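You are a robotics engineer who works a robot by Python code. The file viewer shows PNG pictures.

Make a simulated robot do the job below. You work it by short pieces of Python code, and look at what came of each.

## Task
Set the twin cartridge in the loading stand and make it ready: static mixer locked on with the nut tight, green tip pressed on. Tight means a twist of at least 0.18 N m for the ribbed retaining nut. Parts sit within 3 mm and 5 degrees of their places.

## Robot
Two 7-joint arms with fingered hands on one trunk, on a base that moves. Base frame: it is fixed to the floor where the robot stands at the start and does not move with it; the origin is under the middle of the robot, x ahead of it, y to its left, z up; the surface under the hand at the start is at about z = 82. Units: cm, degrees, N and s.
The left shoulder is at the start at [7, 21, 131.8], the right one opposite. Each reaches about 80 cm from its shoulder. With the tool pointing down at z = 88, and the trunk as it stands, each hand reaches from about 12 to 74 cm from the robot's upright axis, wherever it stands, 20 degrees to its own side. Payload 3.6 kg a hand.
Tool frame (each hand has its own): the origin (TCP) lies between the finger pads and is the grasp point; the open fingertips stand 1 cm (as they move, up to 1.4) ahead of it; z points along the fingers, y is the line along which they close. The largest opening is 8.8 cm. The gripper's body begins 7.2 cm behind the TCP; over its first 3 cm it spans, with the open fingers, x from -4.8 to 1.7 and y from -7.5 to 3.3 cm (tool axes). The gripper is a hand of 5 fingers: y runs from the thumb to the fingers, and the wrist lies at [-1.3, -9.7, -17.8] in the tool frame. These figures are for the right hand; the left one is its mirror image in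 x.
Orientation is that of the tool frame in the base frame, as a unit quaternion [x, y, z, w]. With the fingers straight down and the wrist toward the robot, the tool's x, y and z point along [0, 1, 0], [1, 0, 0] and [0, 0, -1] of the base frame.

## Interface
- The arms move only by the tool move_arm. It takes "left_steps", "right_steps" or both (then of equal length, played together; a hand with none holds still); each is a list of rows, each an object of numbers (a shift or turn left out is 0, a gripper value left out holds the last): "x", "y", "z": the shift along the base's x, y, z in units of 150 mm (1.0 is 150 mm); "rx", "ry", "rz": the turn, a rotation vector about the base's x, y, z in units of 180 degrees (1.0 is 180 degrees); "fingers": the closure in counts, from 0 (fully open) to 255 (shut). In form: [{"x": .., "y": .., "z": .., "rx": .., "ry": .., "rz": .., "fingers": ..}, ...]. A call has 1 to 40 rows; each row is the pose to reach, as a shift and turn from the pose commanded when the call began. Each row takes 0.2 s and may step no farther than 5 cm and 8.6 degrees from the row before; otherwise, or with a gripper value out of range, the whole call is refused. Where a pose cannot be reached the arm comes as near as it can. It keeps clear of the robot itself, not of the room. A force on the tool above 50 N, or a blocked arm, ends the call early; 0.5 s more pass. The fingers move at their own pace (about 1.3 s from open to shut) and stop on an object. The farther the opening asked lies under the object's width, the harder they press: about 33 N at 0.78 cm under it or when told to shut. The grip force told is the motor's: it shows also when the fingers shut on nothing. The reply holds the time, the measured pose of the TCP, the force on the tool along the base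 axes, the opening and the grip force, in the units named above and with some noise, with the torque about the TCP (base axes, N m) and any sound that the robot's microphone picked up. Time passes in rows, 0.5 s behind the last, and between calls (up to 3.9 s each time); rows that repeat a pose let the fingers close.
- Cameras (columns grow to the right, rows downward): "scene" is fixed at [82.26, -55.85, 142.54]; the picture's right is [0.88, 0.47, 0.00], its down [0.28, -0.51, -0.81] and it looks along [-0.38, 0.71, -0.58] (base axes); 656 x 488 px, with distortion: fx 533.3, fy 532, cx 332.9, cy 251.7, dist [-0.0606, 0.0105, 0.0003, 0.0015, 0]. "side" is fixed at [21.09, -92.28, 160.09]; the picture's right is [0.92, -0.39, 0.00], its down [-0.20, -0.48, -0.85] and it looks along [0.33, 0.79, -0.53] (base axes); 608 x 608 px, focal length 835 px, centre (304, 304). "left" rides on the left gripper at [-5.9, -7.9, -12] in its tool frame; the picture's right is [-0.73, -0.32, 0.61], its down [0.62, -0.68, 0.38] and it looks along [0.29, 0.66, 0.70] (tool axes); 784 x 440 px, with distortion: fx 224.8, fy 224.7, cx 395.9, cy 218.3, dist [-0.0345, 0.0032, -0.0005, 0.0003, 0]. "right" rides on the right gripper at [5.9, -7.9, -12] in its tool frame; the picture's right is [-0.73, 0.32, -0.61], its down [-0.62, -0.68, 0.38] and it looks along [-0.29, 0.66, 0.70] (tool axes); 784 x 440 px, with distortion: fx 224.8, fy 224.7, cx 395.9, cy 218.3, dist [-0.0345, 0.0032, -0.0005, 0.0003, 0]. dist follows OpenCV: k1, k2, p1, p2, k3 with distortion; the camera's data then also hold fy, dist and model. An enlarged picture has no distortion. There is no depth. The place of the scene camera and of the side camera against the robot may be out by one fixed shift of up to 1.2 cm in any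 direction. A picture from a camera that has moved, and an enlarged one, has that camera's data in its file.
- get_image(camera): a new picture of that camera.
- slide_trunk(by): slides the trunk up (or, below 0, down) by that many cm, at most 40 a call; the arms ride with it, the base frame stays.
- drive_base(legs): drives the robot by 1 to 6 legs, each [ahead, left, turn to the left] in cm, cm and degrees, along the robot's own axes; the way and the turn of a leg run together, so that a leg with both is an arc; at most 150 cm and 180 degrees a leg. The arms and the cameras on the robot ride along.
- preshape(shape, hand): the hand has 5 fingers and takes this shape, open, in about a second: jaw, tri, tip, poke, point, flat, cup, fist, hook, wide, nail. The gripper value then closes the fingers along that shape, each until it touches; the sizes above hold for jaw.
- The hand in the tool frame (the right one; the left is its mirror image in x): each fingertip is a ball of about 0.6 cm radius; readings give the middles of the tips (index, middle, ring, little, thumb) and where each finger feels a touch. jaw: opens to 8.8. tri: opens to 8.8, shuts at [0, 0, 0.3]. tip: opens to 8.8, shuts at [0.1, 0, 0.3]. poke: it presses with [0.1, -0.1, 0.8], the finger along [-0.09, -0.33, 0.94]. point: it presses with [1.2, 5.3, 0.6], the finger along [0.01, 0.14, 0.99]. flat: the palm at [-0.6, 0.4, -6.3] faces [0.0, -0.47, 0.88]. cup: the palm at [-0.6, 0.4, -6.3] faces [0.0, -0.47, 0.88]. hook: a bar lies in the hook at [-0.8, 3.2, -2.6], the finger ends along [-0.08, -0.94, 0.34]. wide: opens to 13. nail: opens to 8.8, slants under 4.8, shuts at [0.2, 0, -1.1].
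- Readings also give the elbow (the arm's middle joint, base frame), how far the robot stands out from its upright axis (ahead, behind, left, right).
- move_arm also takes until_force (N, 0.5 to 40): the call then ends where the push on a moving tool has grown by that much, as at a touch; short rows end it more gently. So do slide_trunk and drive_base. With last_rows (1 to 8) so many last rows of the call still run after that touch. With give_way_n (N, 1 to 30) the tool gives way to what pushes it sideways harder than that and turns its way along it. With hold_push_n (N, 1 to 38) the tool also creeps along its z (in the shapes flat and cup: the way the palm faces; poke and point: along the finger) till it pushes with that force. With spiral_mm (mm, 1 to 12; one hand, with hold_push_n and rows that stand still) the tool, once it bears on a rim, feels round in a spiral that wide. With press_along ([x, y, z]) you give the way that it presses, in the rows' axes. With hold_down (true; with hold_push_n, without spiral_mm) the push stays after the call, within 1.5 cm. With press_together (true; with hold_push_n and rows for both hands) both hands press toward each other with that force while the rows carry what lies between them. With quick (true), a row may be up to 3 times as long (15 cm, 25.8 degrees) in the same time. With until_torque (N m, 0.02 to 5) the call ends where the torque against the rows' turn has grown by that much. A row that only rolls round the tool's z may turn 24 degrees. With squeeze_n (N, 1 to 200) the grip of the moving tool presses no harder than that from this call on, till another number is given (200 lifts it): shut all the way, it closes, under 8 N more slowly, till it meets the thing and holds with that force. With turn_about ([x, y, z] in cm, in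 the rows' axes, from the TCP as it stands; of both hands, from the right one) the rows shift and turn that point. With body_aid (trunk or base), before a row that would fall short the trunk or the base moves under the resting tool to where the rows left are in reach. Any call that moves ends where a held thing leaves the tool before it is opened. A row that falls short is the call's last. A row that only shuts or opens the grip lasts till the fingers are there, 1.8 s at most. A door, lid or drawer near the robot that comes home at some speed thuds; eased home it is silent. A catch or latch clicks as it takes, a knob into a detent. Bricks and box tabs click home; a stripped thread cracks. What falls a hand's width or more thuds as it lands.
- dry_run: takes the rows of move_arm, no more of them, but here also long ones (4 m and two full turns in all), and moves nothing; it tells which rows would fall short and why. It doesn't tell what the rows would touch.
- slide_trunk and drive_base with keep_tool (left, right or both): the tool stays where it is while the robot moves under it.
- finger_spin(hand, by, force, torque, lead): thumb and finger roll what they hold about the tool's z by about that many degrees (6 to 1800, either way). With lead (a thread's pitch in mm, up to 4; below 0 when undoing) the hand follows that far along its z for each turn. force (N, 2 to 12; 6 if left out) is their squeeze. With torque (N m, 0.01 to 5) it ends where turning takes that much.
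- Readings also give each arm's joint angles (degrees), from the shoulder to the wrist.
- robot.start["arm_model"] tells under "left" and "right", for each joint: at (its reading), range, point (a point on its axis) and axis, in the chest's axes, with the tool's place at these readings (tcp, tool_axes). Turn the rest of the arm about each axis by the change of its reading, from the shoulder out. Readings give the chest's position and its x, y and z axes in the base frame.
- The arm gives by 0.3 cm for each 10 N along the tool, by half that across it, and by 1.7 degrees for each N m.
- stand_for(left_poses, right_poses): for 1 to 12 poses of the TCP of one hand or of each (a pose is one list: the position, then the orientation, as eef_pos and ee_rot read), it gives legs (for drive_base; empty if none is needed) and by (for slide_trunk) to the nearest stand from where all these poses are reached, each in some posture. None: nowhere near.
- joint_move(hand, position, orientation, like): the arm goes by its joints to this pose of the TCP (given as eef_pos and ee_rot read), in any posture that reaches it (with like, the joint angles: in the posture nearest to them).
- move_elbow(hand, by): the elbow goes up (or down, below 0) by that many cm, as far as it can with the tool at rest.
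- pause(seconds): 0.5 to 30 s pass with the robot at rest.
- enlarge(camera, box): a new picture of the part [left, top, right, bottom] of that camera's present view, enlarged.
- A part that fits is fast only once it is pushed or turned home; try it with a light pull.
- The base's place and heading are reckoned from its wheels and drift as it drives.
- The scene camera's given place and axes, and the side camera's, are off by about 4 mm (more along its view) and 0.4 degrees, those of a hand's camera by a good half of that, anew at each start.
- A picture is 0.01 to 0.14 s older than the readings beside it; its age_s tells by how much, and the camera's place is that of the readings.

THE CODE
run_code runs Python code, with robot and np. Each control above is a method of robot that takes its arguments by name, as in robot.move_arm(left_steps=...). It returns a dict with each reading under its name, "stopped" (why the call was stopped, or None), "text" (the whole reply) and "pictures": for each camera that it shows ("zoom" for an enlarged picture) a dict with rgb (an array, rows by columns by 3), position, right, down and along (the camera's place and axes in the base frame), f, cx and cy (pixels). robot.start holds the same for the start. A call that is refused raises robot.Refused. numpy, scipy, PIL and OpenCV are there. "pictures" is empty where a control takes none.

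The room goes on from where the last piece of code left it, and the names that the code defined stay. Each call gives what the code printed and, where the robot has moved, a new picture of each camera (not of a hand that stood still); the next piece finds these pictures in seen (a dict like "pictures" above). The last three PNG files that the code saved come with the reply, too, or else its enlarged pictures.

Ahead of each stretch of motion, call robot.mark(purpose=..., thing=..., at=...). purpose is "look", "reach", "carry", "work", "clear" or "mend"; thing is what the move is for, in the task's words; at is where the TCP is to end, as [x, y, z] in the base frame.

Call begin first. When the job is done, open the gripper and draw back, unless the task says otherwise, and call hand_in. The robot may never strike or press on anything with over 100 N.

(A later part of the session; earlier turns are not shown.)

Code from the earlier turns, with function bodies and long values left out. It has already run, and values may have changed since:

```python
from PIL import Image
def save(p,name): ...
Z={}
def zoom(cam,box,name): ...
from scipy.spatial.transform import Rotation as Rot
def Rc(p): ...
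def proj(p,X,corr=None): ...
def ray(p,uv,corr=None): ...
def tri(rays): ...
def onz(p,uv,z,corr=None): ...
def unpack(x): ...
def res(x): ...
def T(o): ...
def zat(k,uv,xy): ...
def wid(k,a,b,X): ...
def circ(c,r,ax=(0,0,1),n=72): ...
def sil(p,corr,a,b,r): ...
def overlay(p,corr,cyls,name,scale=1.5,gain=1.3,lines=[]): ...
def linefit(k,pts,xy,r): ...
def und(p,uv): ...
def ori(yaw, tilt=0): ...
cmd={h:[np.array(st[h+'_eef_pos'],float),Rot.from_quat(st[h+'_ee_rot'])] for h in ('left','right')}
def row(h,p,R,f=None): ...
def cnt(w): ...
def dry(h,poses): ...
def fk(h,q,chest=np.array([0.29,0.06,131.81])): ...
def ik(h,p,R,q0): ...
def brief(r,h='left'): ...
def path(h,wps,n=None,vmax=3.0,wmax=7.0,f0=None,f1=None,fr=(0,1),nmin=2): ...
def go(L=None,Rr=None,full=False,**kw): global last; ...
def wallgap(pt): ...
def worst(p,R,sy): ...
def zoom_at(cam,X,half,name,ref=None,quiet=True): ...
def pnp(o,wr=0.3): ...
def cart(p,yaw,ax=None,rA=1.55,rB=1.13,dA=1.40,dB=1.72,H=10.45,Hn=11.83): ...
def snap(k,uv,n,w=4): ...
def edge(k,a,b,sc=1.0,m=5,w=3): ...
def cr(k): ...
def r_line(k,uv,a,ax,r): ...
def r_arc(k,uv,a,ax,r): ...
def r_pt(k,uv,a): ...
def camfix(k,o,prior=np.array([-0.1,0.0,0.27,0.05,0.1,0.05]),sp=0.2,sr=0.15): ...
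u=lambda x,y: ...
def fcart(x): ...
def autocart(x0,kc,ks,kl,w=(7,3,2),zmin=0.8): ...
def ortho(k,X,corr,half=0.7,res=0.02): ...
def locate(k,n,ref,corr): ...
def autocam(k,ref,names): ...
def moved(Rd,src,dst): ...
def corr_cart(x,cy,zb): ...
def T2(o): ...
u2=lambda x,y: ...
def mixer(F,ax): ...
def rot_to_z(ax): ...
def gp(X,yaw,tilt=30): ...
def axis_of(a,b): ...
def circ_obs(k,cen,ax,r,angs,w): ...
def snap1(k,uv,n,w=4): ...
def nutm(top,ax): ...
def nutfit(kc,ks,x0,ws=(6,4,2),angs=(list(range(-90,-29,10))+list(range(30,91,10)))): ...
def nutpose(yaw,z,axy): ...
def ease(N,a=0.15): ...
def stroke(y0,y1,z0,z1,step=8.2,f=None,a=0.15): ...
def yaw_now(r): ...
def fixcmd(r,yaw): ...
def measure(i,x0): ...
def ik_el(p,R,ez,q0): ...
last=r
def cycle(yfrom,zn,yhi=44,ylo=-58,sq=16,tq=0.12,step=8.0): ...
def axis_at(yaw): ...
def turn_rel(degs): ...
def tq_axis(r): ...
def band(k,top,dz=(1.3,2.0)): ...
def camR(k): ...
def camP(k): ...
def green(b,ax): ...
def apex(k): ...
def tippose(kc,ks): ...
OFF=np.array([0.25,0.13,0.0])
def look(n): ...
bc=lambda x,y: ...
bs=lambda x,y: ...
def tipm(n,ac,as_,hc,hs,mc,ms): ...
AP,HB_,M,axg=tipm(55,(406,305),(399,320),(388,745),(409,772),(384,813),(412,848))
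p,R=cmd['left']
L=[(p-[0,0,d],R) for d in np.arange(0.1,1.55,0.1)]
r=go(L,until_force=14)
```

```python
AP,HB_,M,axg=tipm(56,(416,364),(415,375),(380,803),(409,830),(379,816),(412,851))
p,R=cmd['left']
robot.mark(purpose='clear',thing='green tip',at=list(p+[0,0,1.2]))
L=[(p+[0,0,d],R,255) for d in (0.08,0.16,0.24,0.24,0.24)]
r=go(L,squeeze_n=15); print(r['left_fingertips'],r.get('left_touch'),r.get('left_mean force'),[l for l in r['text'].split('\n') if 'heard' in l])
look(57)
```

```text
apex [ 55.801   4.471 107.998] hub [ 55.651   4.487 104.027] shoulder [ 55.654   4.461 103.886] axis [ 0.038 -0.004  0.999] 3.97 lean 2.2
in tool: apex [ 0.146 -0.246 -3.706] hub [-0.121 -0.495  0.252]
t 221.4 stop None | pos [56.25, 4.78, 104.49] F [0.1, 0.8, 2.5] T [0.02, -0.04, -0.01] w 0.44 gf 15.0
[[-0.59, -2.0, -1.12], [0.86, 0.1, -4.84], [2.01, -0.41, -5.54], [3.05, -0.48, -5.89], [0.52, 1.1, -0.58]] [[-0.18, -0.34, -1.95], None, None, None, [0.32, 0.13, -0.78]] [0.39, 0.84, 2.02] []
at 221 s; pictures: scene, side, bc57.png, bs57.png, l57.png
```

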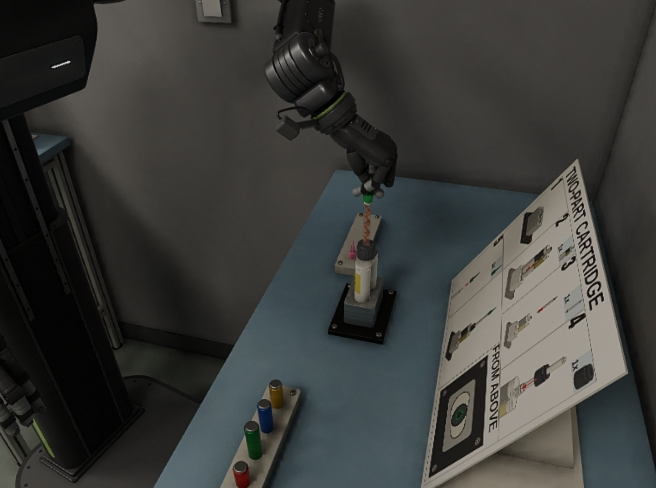

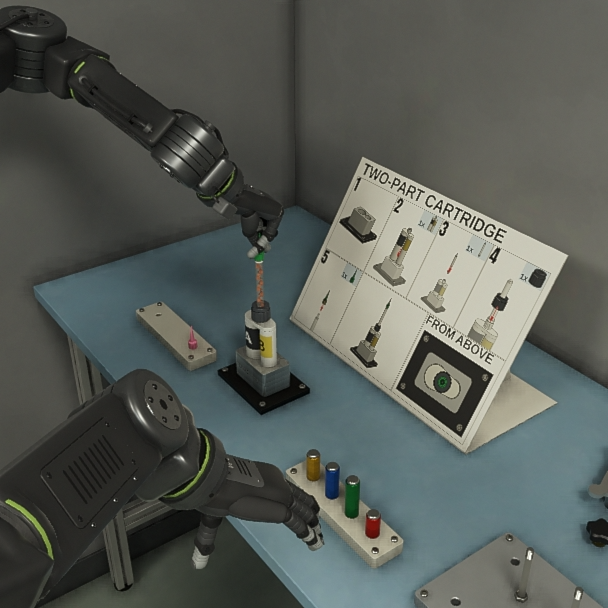

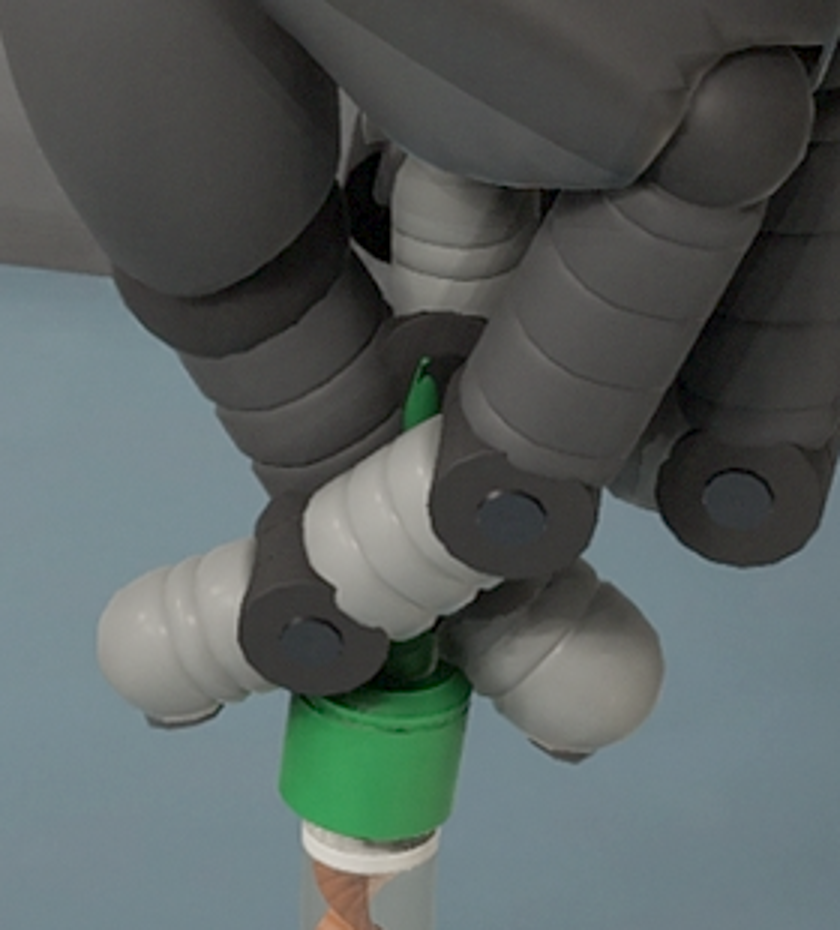

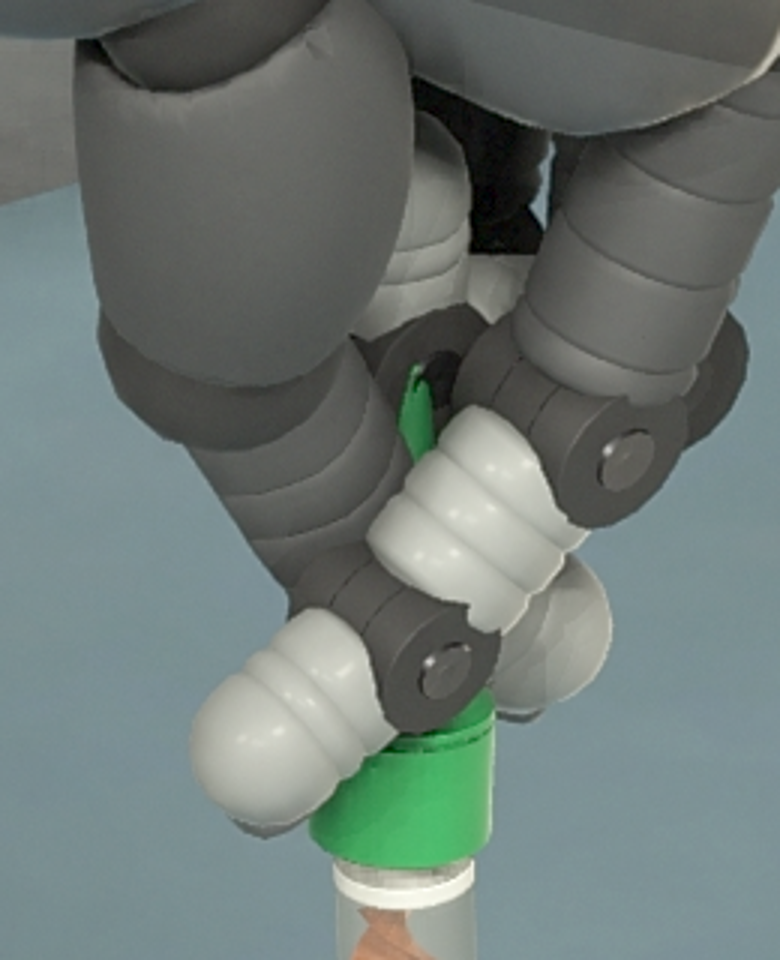

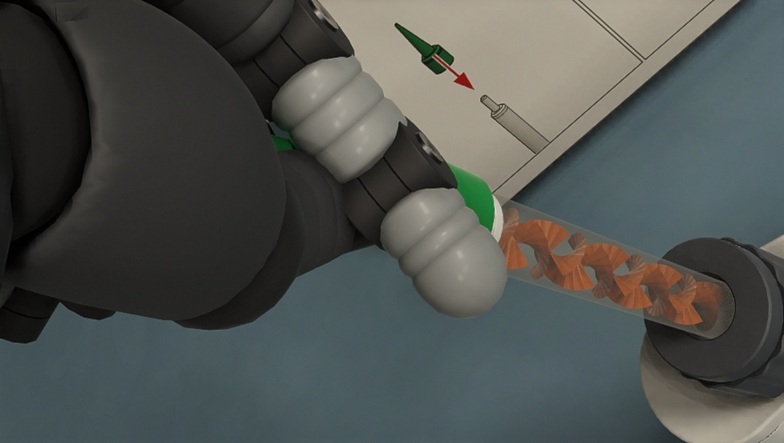

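```python
p,R=cmd['left']
L=[(p+[0,0,d],R,255) for d in (0.1,0.22,0.35,0.35,0.35)]
r=go(L,squeeze_n=5); print(r['left_fingertips'],r.get('left_touch'),r.get('left_mean force'),[l for l in r['text'].split('\n') if 'heard' in l])
look(58)
```

```text
t 222.6 stop None | pos [56.19, 4.71, 104.67] F [0.5, 0.4, -2.3] T [-0.02, -0.06, 0.0] w 0.4 gf 4.7
[[-0.58, -1.66, -0.91], [0.84, -0.05, -4.8], [2.01, -0.41, -5.54], [3.05, -0.48, -5.89], [0.71, 0.85, -0.55]] [[-0.22, -0.34, -1.45], None, None, None, [0.49, -0.04, -0.61]] [0.27, 0.3, -1.93] []
at 223 s; pictures: scene, side, bc58.png, bs58.png, l58.png
```

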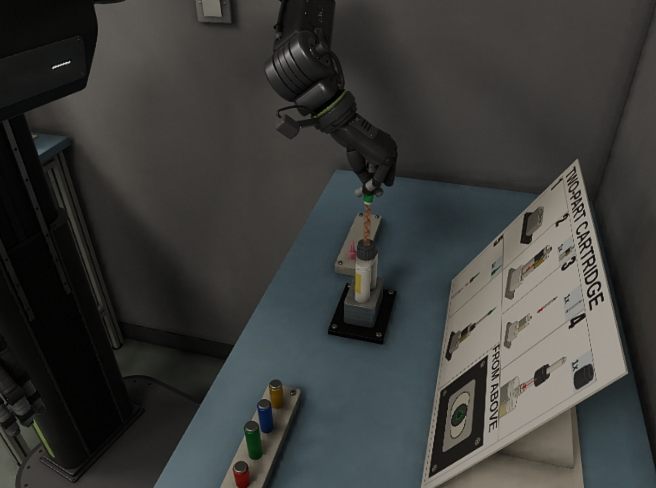

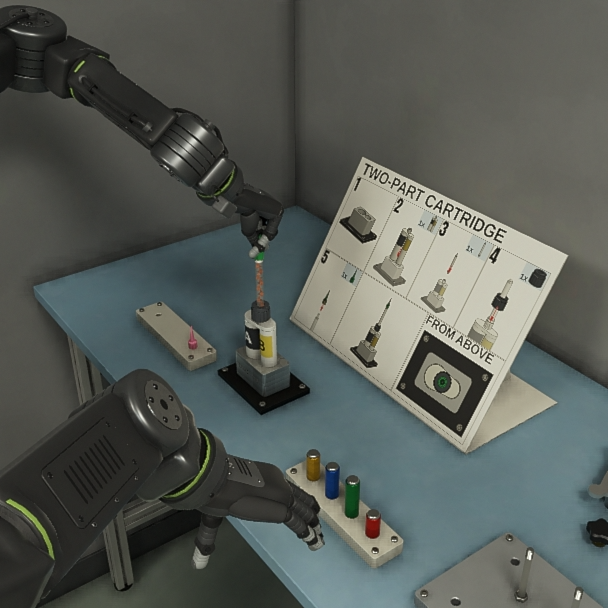

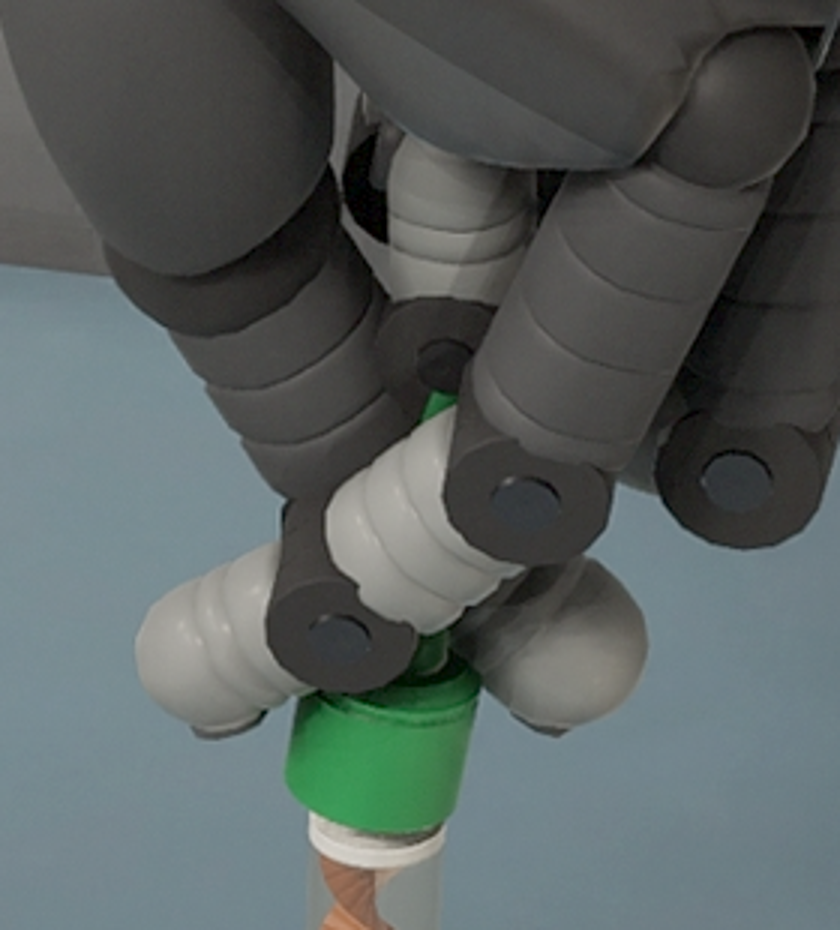

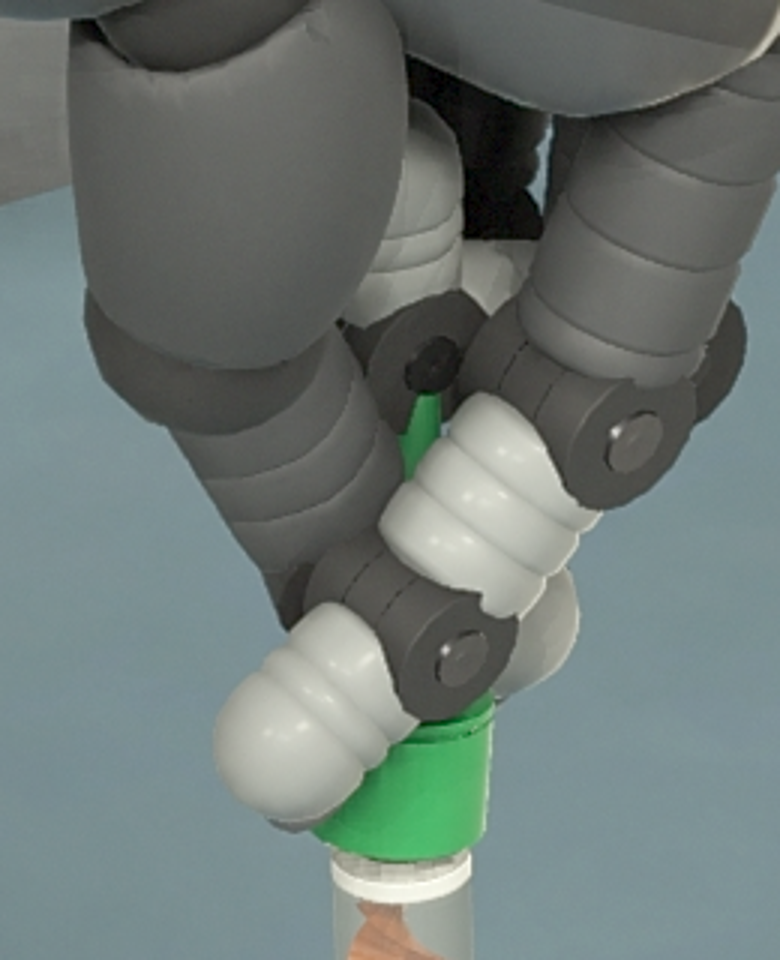

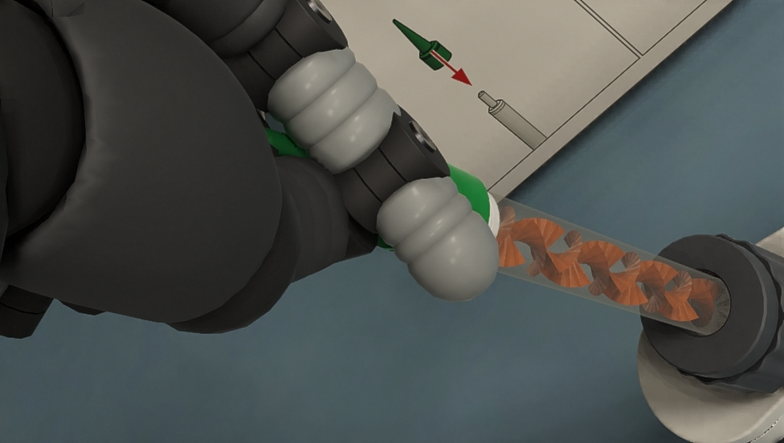

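```python
p,R=cmd['left']
L=[(p-[0,0,0.12],R,cnt(1.0)),(p-[0,0,0.1],R,cnt(1.6)),(p-[0,0,0.05],R,cnt(2.2)),(p,R,cnt(2.2))]
r=go(L); print(r['left_fingertips'],r.get('left_touch'),r.get('left_mean force'),[l for l in r['text'].split('\n') if 'heard' in l])
look(59)
```

```text
t 229.5 stop None | pos [56.22, 4.7, 104.81] F [1.7, 0.3, 3.9] T [0.08, -0.16, 0.03] w 1.78 gf 0.0
[[-0.49, -1.56, -0.77], [0.86, -0.32, -3.9], [2.09, -0.62, -4.74], [3.03, -0.71, -5.22], [0.75, 0.18, -0.6]] [[-0.06, -0.98, -0.66], [0.39, 0.2, -2.53], None, None, [0.61, -0.32, -0.17]] None []
at 229 s; pictures: scene, left, side, bc59.png, bs59.png, l59.png
```

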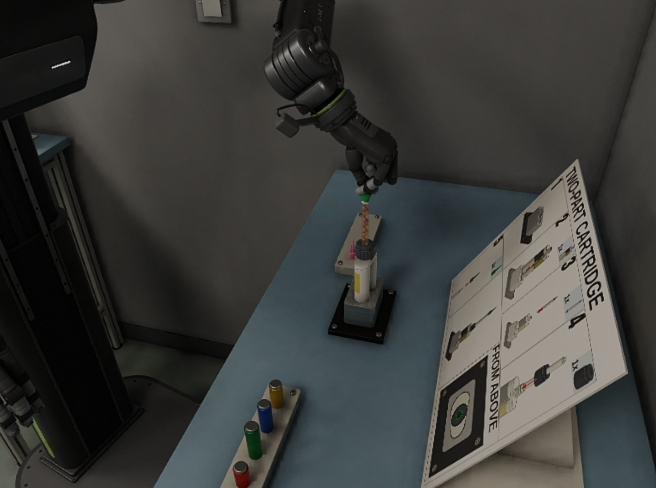

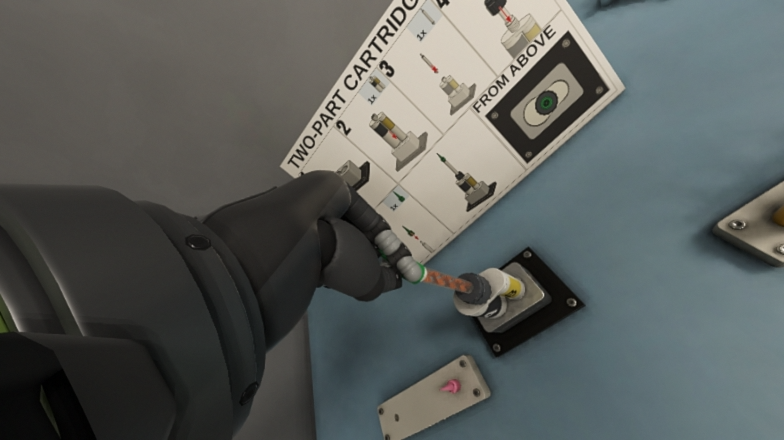

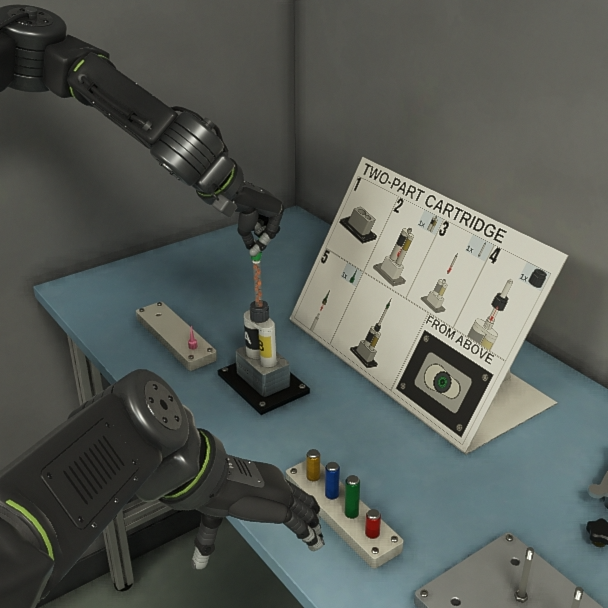

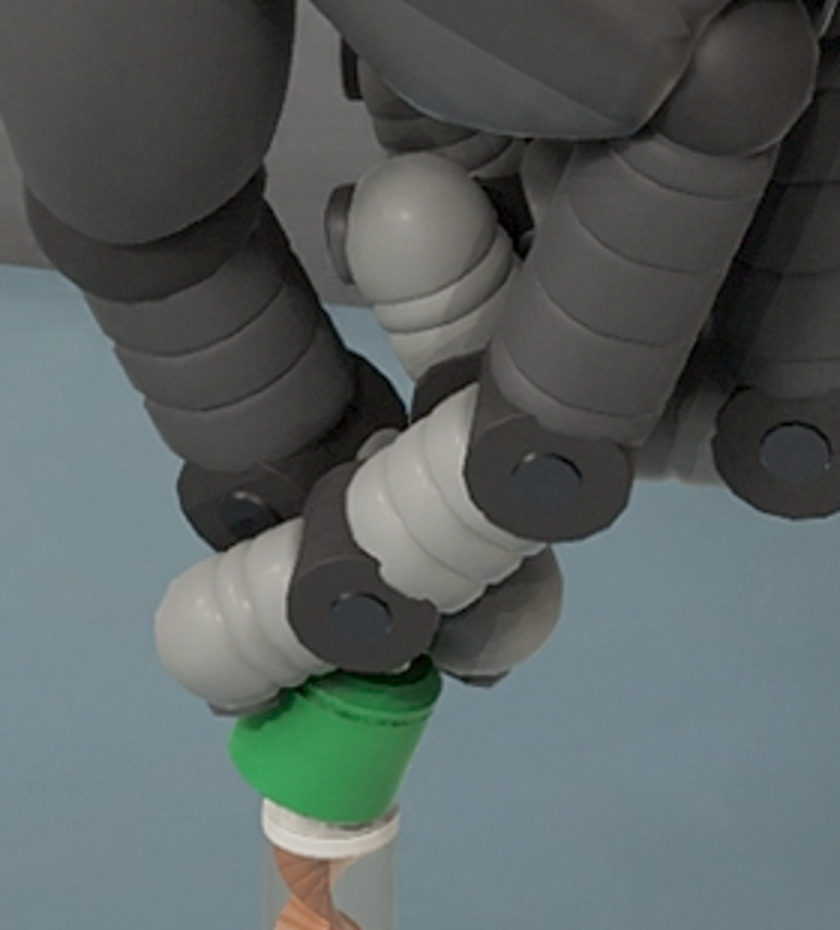

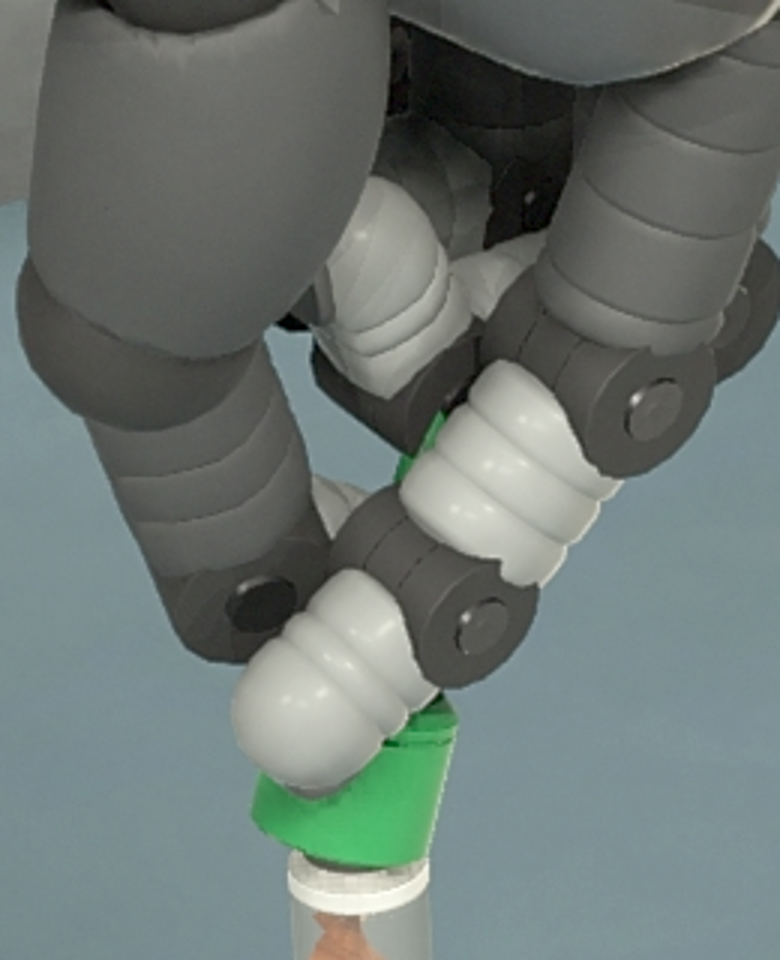

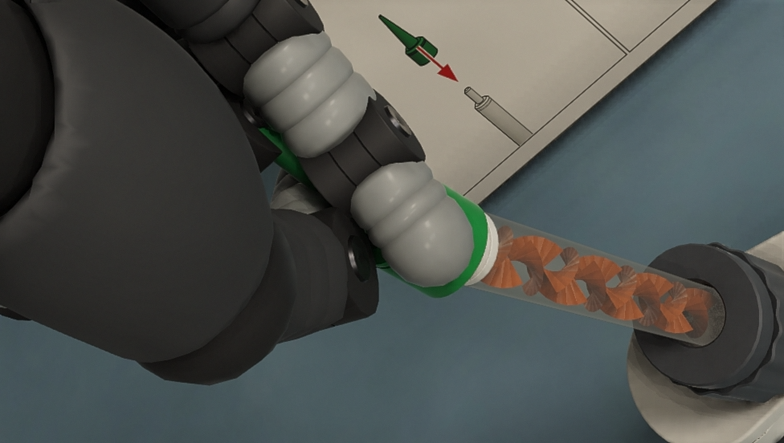

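```python
p,R=cmd['left']
robot.mark(purpose='mend',thing='green tip',at=list(p))
L=[(p,R,255),(p,R,255),(p,R,255)]
r=go(L,squeeze_n=12); print(r['left_fingertips'],r.get('left_touch'),r.get('left_mean force'),[l for l in r['text'].split('\n') if 'heard' in l])
look(60)
```

```text
t 230.3 stop None | pos [56.23, 4.76, 105.33] F [1.2, 0.1, 11.9] T [0.01, 0.04, -0.01] w 0.42 gf 0.1
[[-0.52, -1.46, -0.51], [0.77, -0.17, -3.94], [2.09, -0.62, -4.74], [3.03, -0.71, -5.22], [0.71, -0.07, -0.25]] [[-0.4, -1.17, -0.42], [0.52, -0.06, -2.73], None, None, [0.4, -0.32, 0.02]] [1.18, 0.19, 7.16] []
at 230 s; pictures: scene, left, side, bc60.png, bs60.png, l60.png
```

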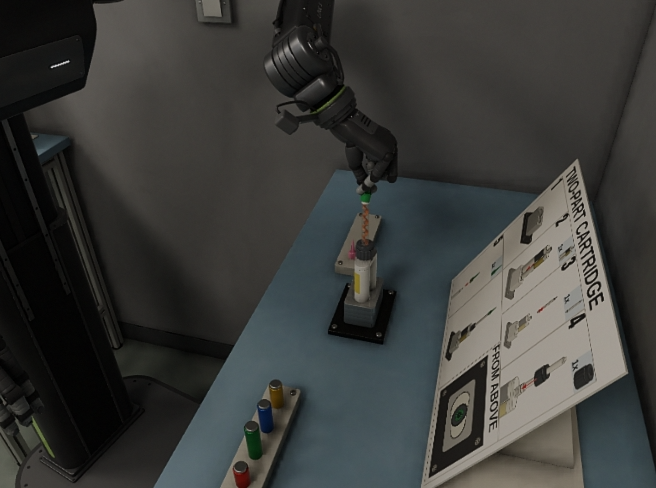

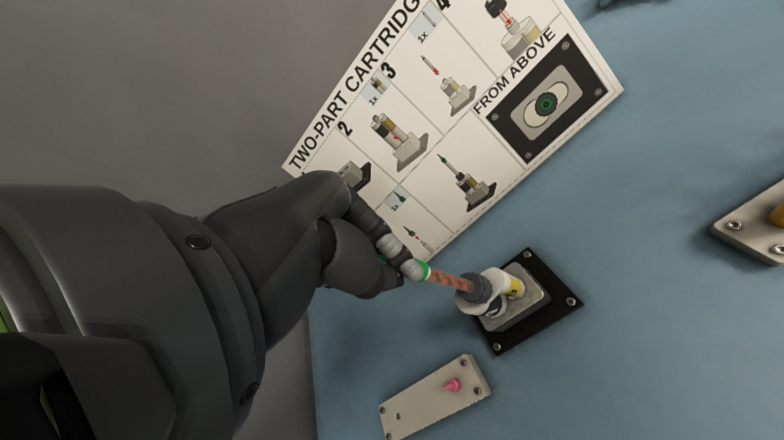

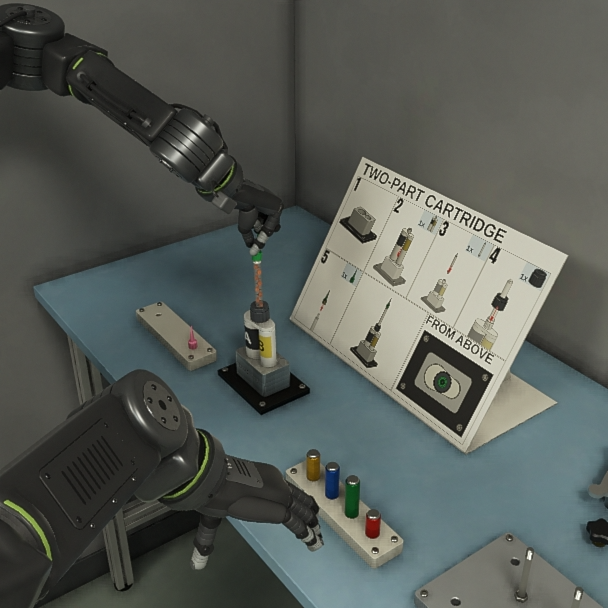

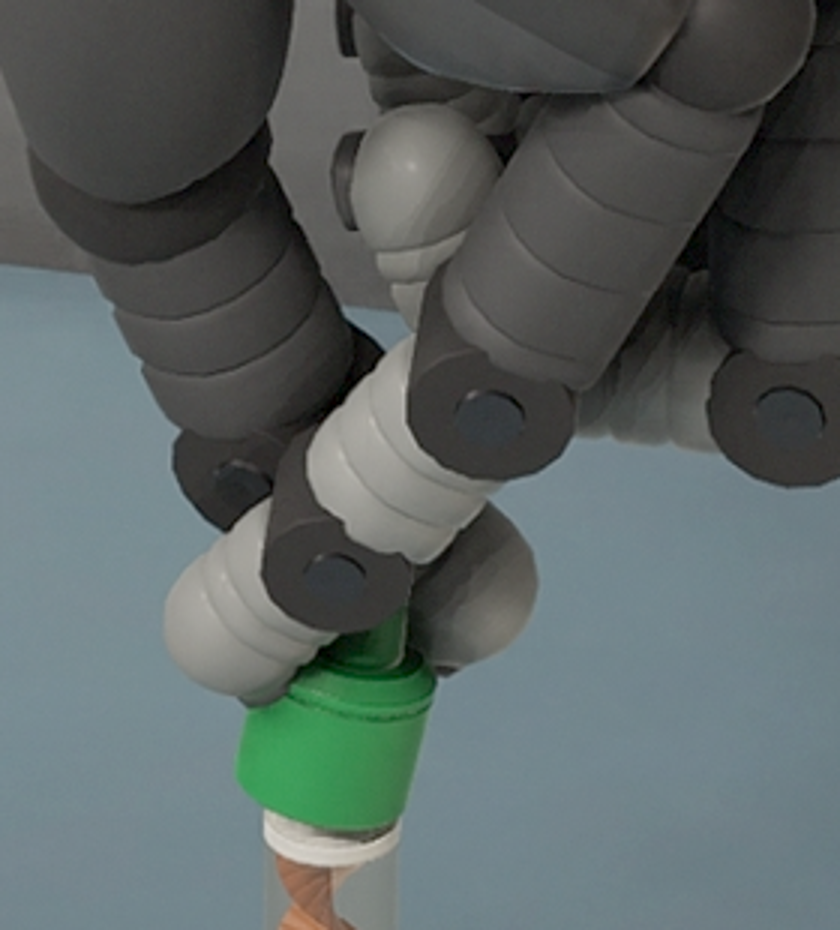

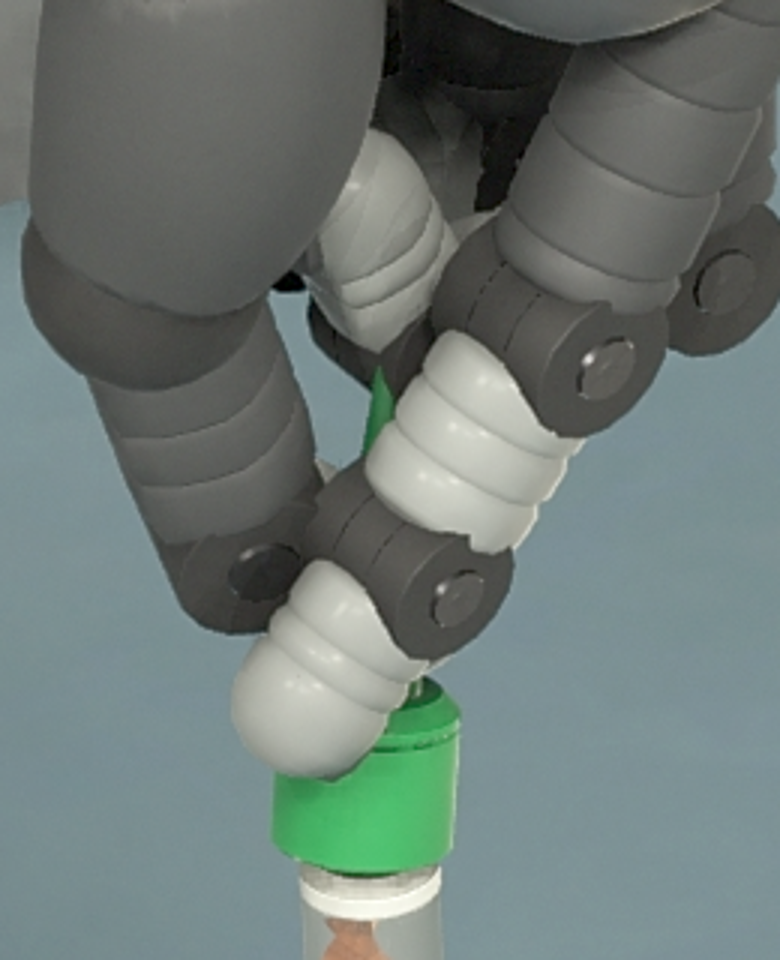

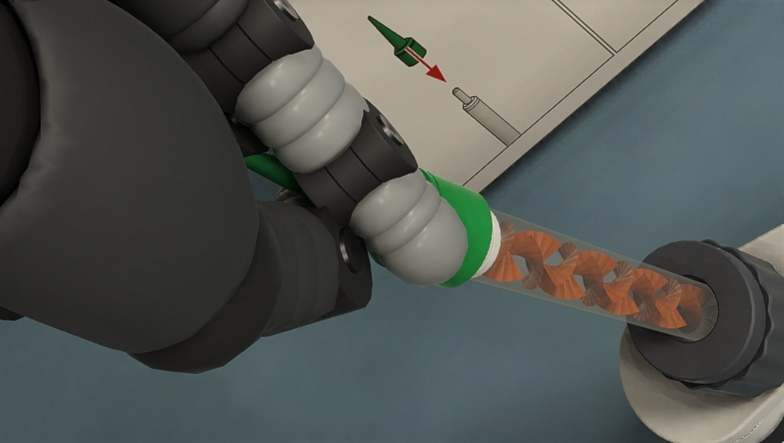

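```python
Hb,e=T2({'c60':bc(320,785),'s60':bs(364,833)}); Ht,e=T2({'c60':bc(348,668),'s60':bs(372,700)}); M,e=T2({'c60':bc(332,812),'s60':bs(370,862)})
Rt=Rot.from_quat(last['left_ee_rot']); pt=np.array(last['left_eef_pos'])
it,e=T2({'c60':bc(233,627),'s60':bs(303,707)}); print('reading-world',pt+Rt.apply(last['left_fingertips'][0])-it)
print(Hb,Ht,M); print('tool',Rt.inv().apply(Hb+OFF-pt),Rt.inv().apply(Ht+OFF-pt)); print(cmd['left'][0],pt,Rt.apply([0,0,1]),yaw_now(last),last['left_joint angles'])
p,R=cmd['left']; c=np.array([Ht[0]+OFF[0],Ht[1]+OFF[1],0])+(p-pt)*[1,1,0]; print(c)
def yawp(d,dz=0,sh=(0,0,0)):
    Rd=Rot.from_euler('z',-d,degrees=True); return (c+Rd.apply(p-c)+np.array(sh)+[0,0,dz],Rd*R)
print(dry('left',[yawp(d,0.4,(0.3,0,0)) for d in (0,20,40,60,70,80,90)]).split('left fingertips')[0])
```

```text
reading-world [0.301 0.07  0.101]
[ 55.21    4.285 104.186] [ 55.359   4.415 105.249] [ 55.28    4.378 103.886]
tool [-0.275 -0.853  1.103] [-0.096 -0.653  0.056]
[ 56.228   4.688 104.876] [ 56.23   4.76 105.33] [ 0.012  0.081 -0.997] 11.150856469545438 [89.0, 42.2, -105.1, 106.3, 44.3, -73.0, 86.0]
[55.607  4.472  0.   ]
every row is in reach
at 230 s; pictures: scene, side
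```

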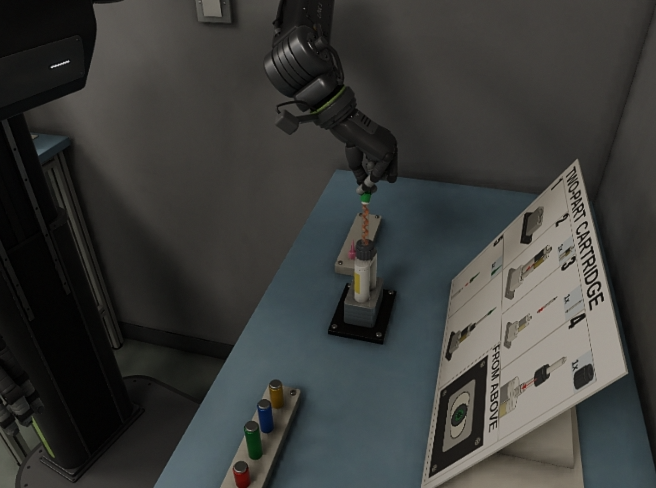

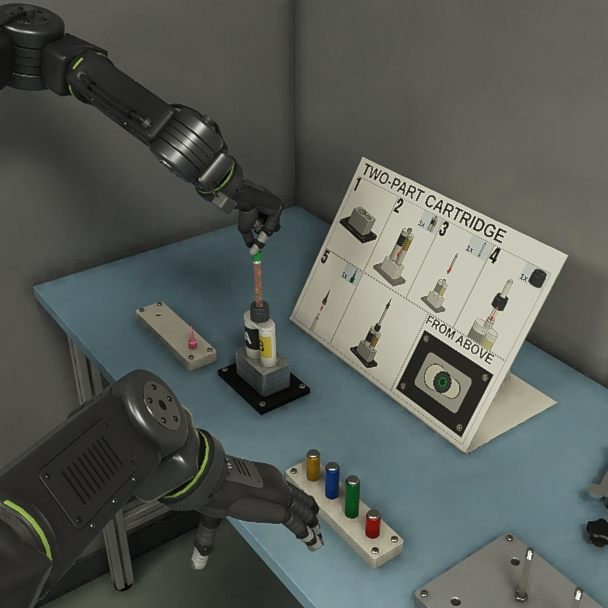

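```python
sh=np.array([0.28,0.08,0]); W=cnt(0.75)
robot.mark(purpose='clear',thing='green tip',at=list(yawp(40,0.35,sh)[0]))
L=[(*yawp(40*s,0.35*min(1,3*s),sh*min(1,3*s)),W) for s in ease(10,0.2)]; L+=[L[-1]]*2
r=go(L); print(r['left_fingertips'],r.get('left_touch'),r.get('left_mean force'),r['left_joint angles'],[l for l in r['text'].split('\n') if 'heard' in l])
look(61)
```

```text
t 234.6 stop None | pos [56.35, 4.42, 105.2] F [-0.8, 0.7, -0.5] T [-0.01, -0.01, -0.01] w 0.65 gf 0.0
[[-0.06, 1.03, 0.31], [0.76, -0.26, -4.03], [2.09, -0.62, -4.74], [3.11, -0.69, -5.16], [-0.01, -1.14, 0.3]] [None, None, None, None, [0.08, -0.51, 0.36]] [-0.52, 0.13, -0.1] [91.4, 50.4, -108.2, 104.5, 57.9, -42.2, 39.9] ['heard: pop, thud']
at 235 s; pictures: scene, left, side, bc61.png, bs61.png, l61.png
```

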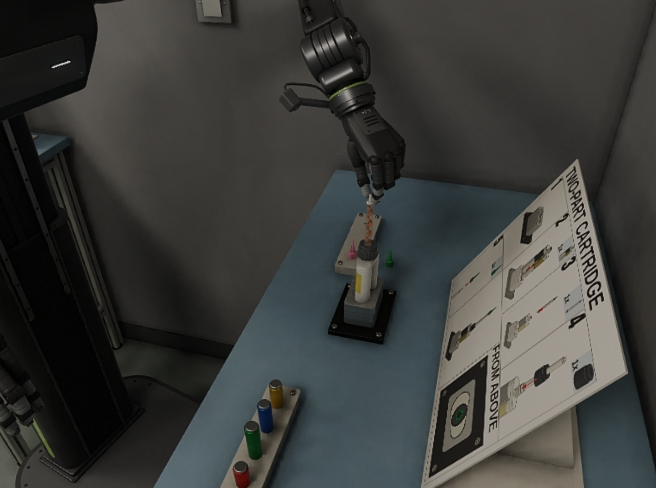

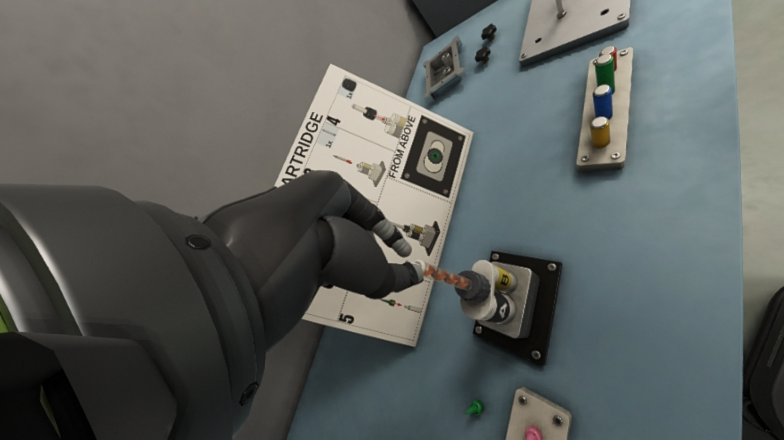

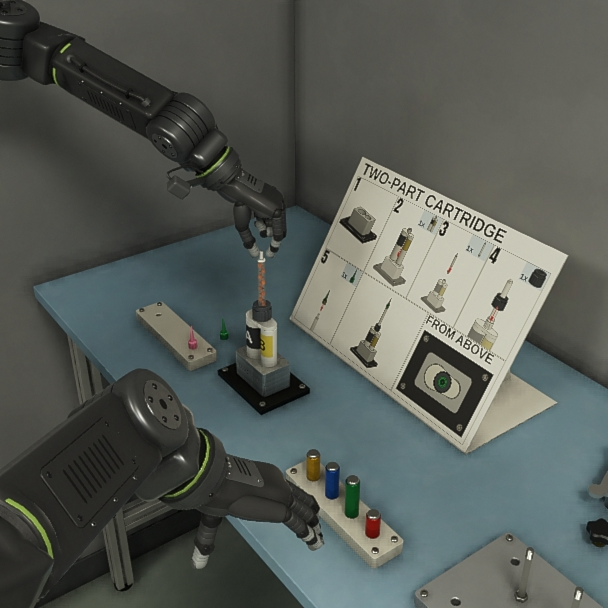

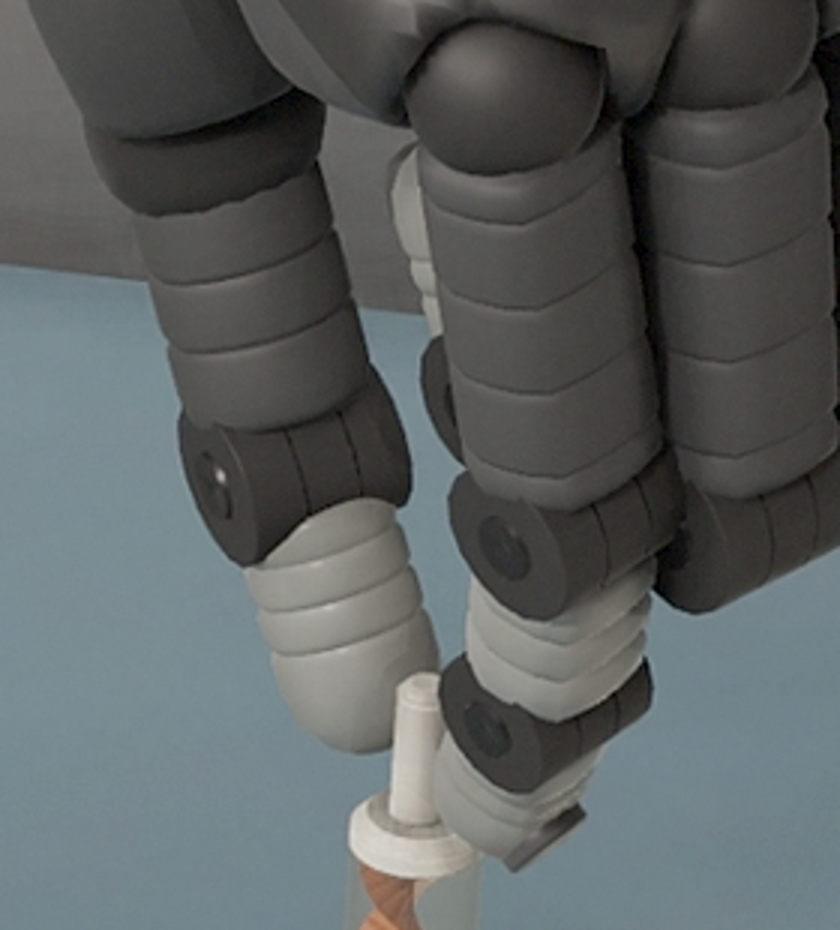

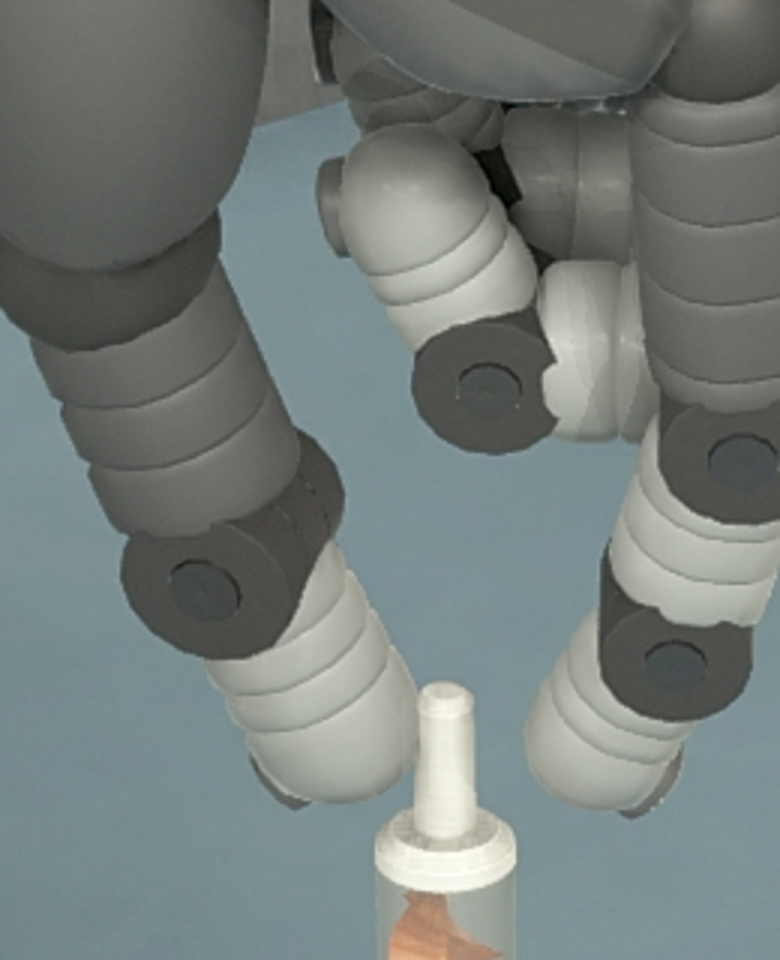

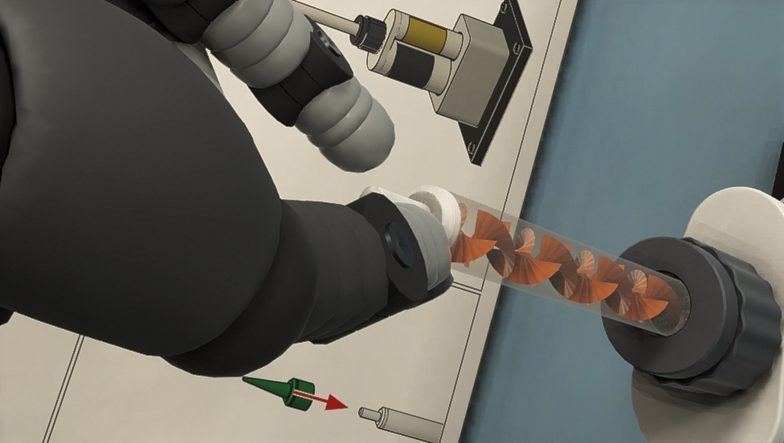

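```python
zoom_at('scene',[53.5,18,84],41,'c62');zoom_at('side',[53.5,18,84],51,'s62'); zoom_at('left',[54,15,83.5],45,'l62')
A_,B_,axg=tippose('c62','s62')
```

```text
c62 apex [54.071 18.79  86.174] hub [53.989 18.606 82.481] axis [0.022 0.05  0.999] lean 3.1
at 235 s; pictures: c62.png, s62.png, l62.png
```

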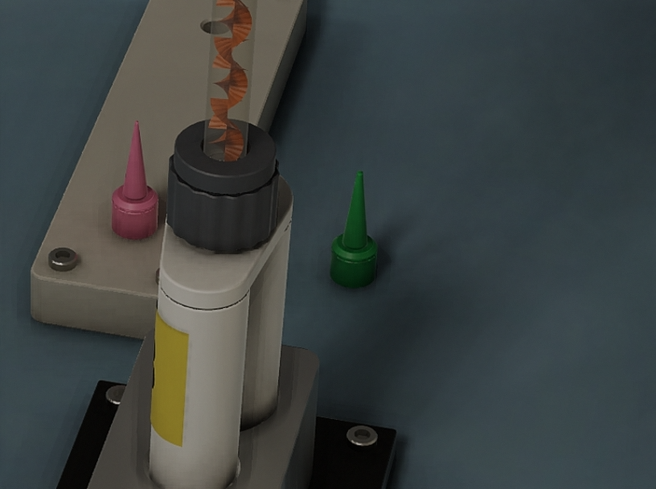

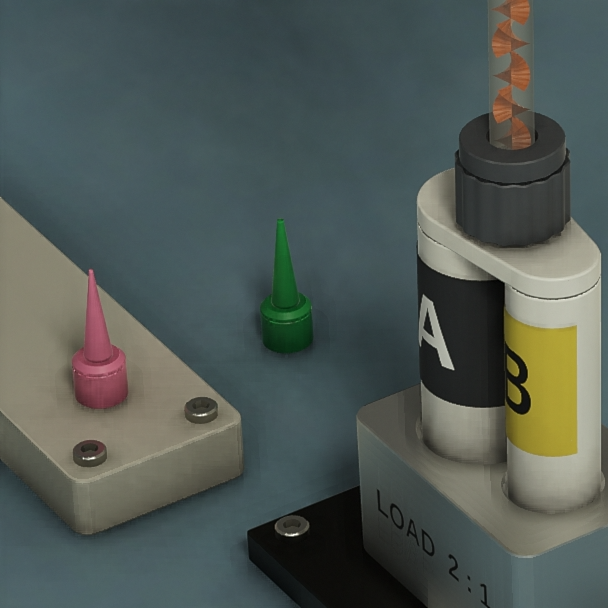

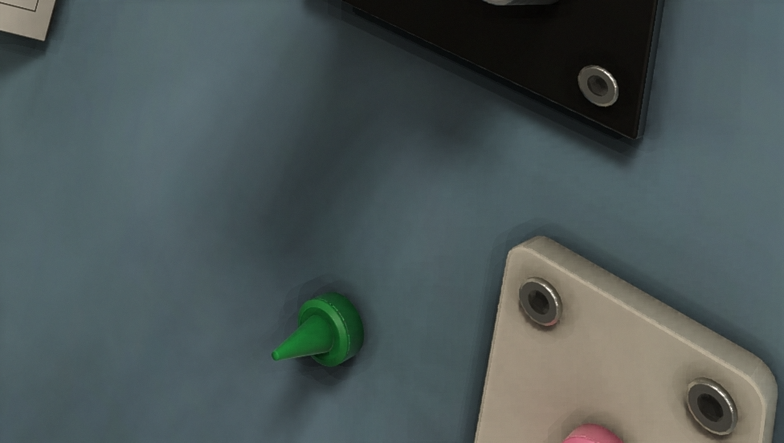

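```python
import inspect
for cam in ['scene','side','left']:
    p=robot.get_image(camera=cam)['pictures'][cam]; Z['full_'+cam]=p
    im=Image.fromarray(np.asarray(p['rgb'])); im.resize((int(im.width*1.6),int(im.height*1.6)),Image.BICUBIC).save('f_'+cam+'.png')
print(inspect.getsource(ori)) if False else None
print(ori(12,16).as_matrix(), ori(-29,0).as_matrix(), cnt(3))
```

```text
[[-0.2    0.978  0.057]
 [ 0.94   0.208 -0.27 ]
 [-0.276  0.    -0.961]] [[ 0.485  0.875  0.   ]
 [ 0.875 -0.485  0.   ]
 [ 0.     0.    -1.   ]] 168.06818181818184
at 235 s; pictures: f_scene.png, f_side.png, f_left.png
```

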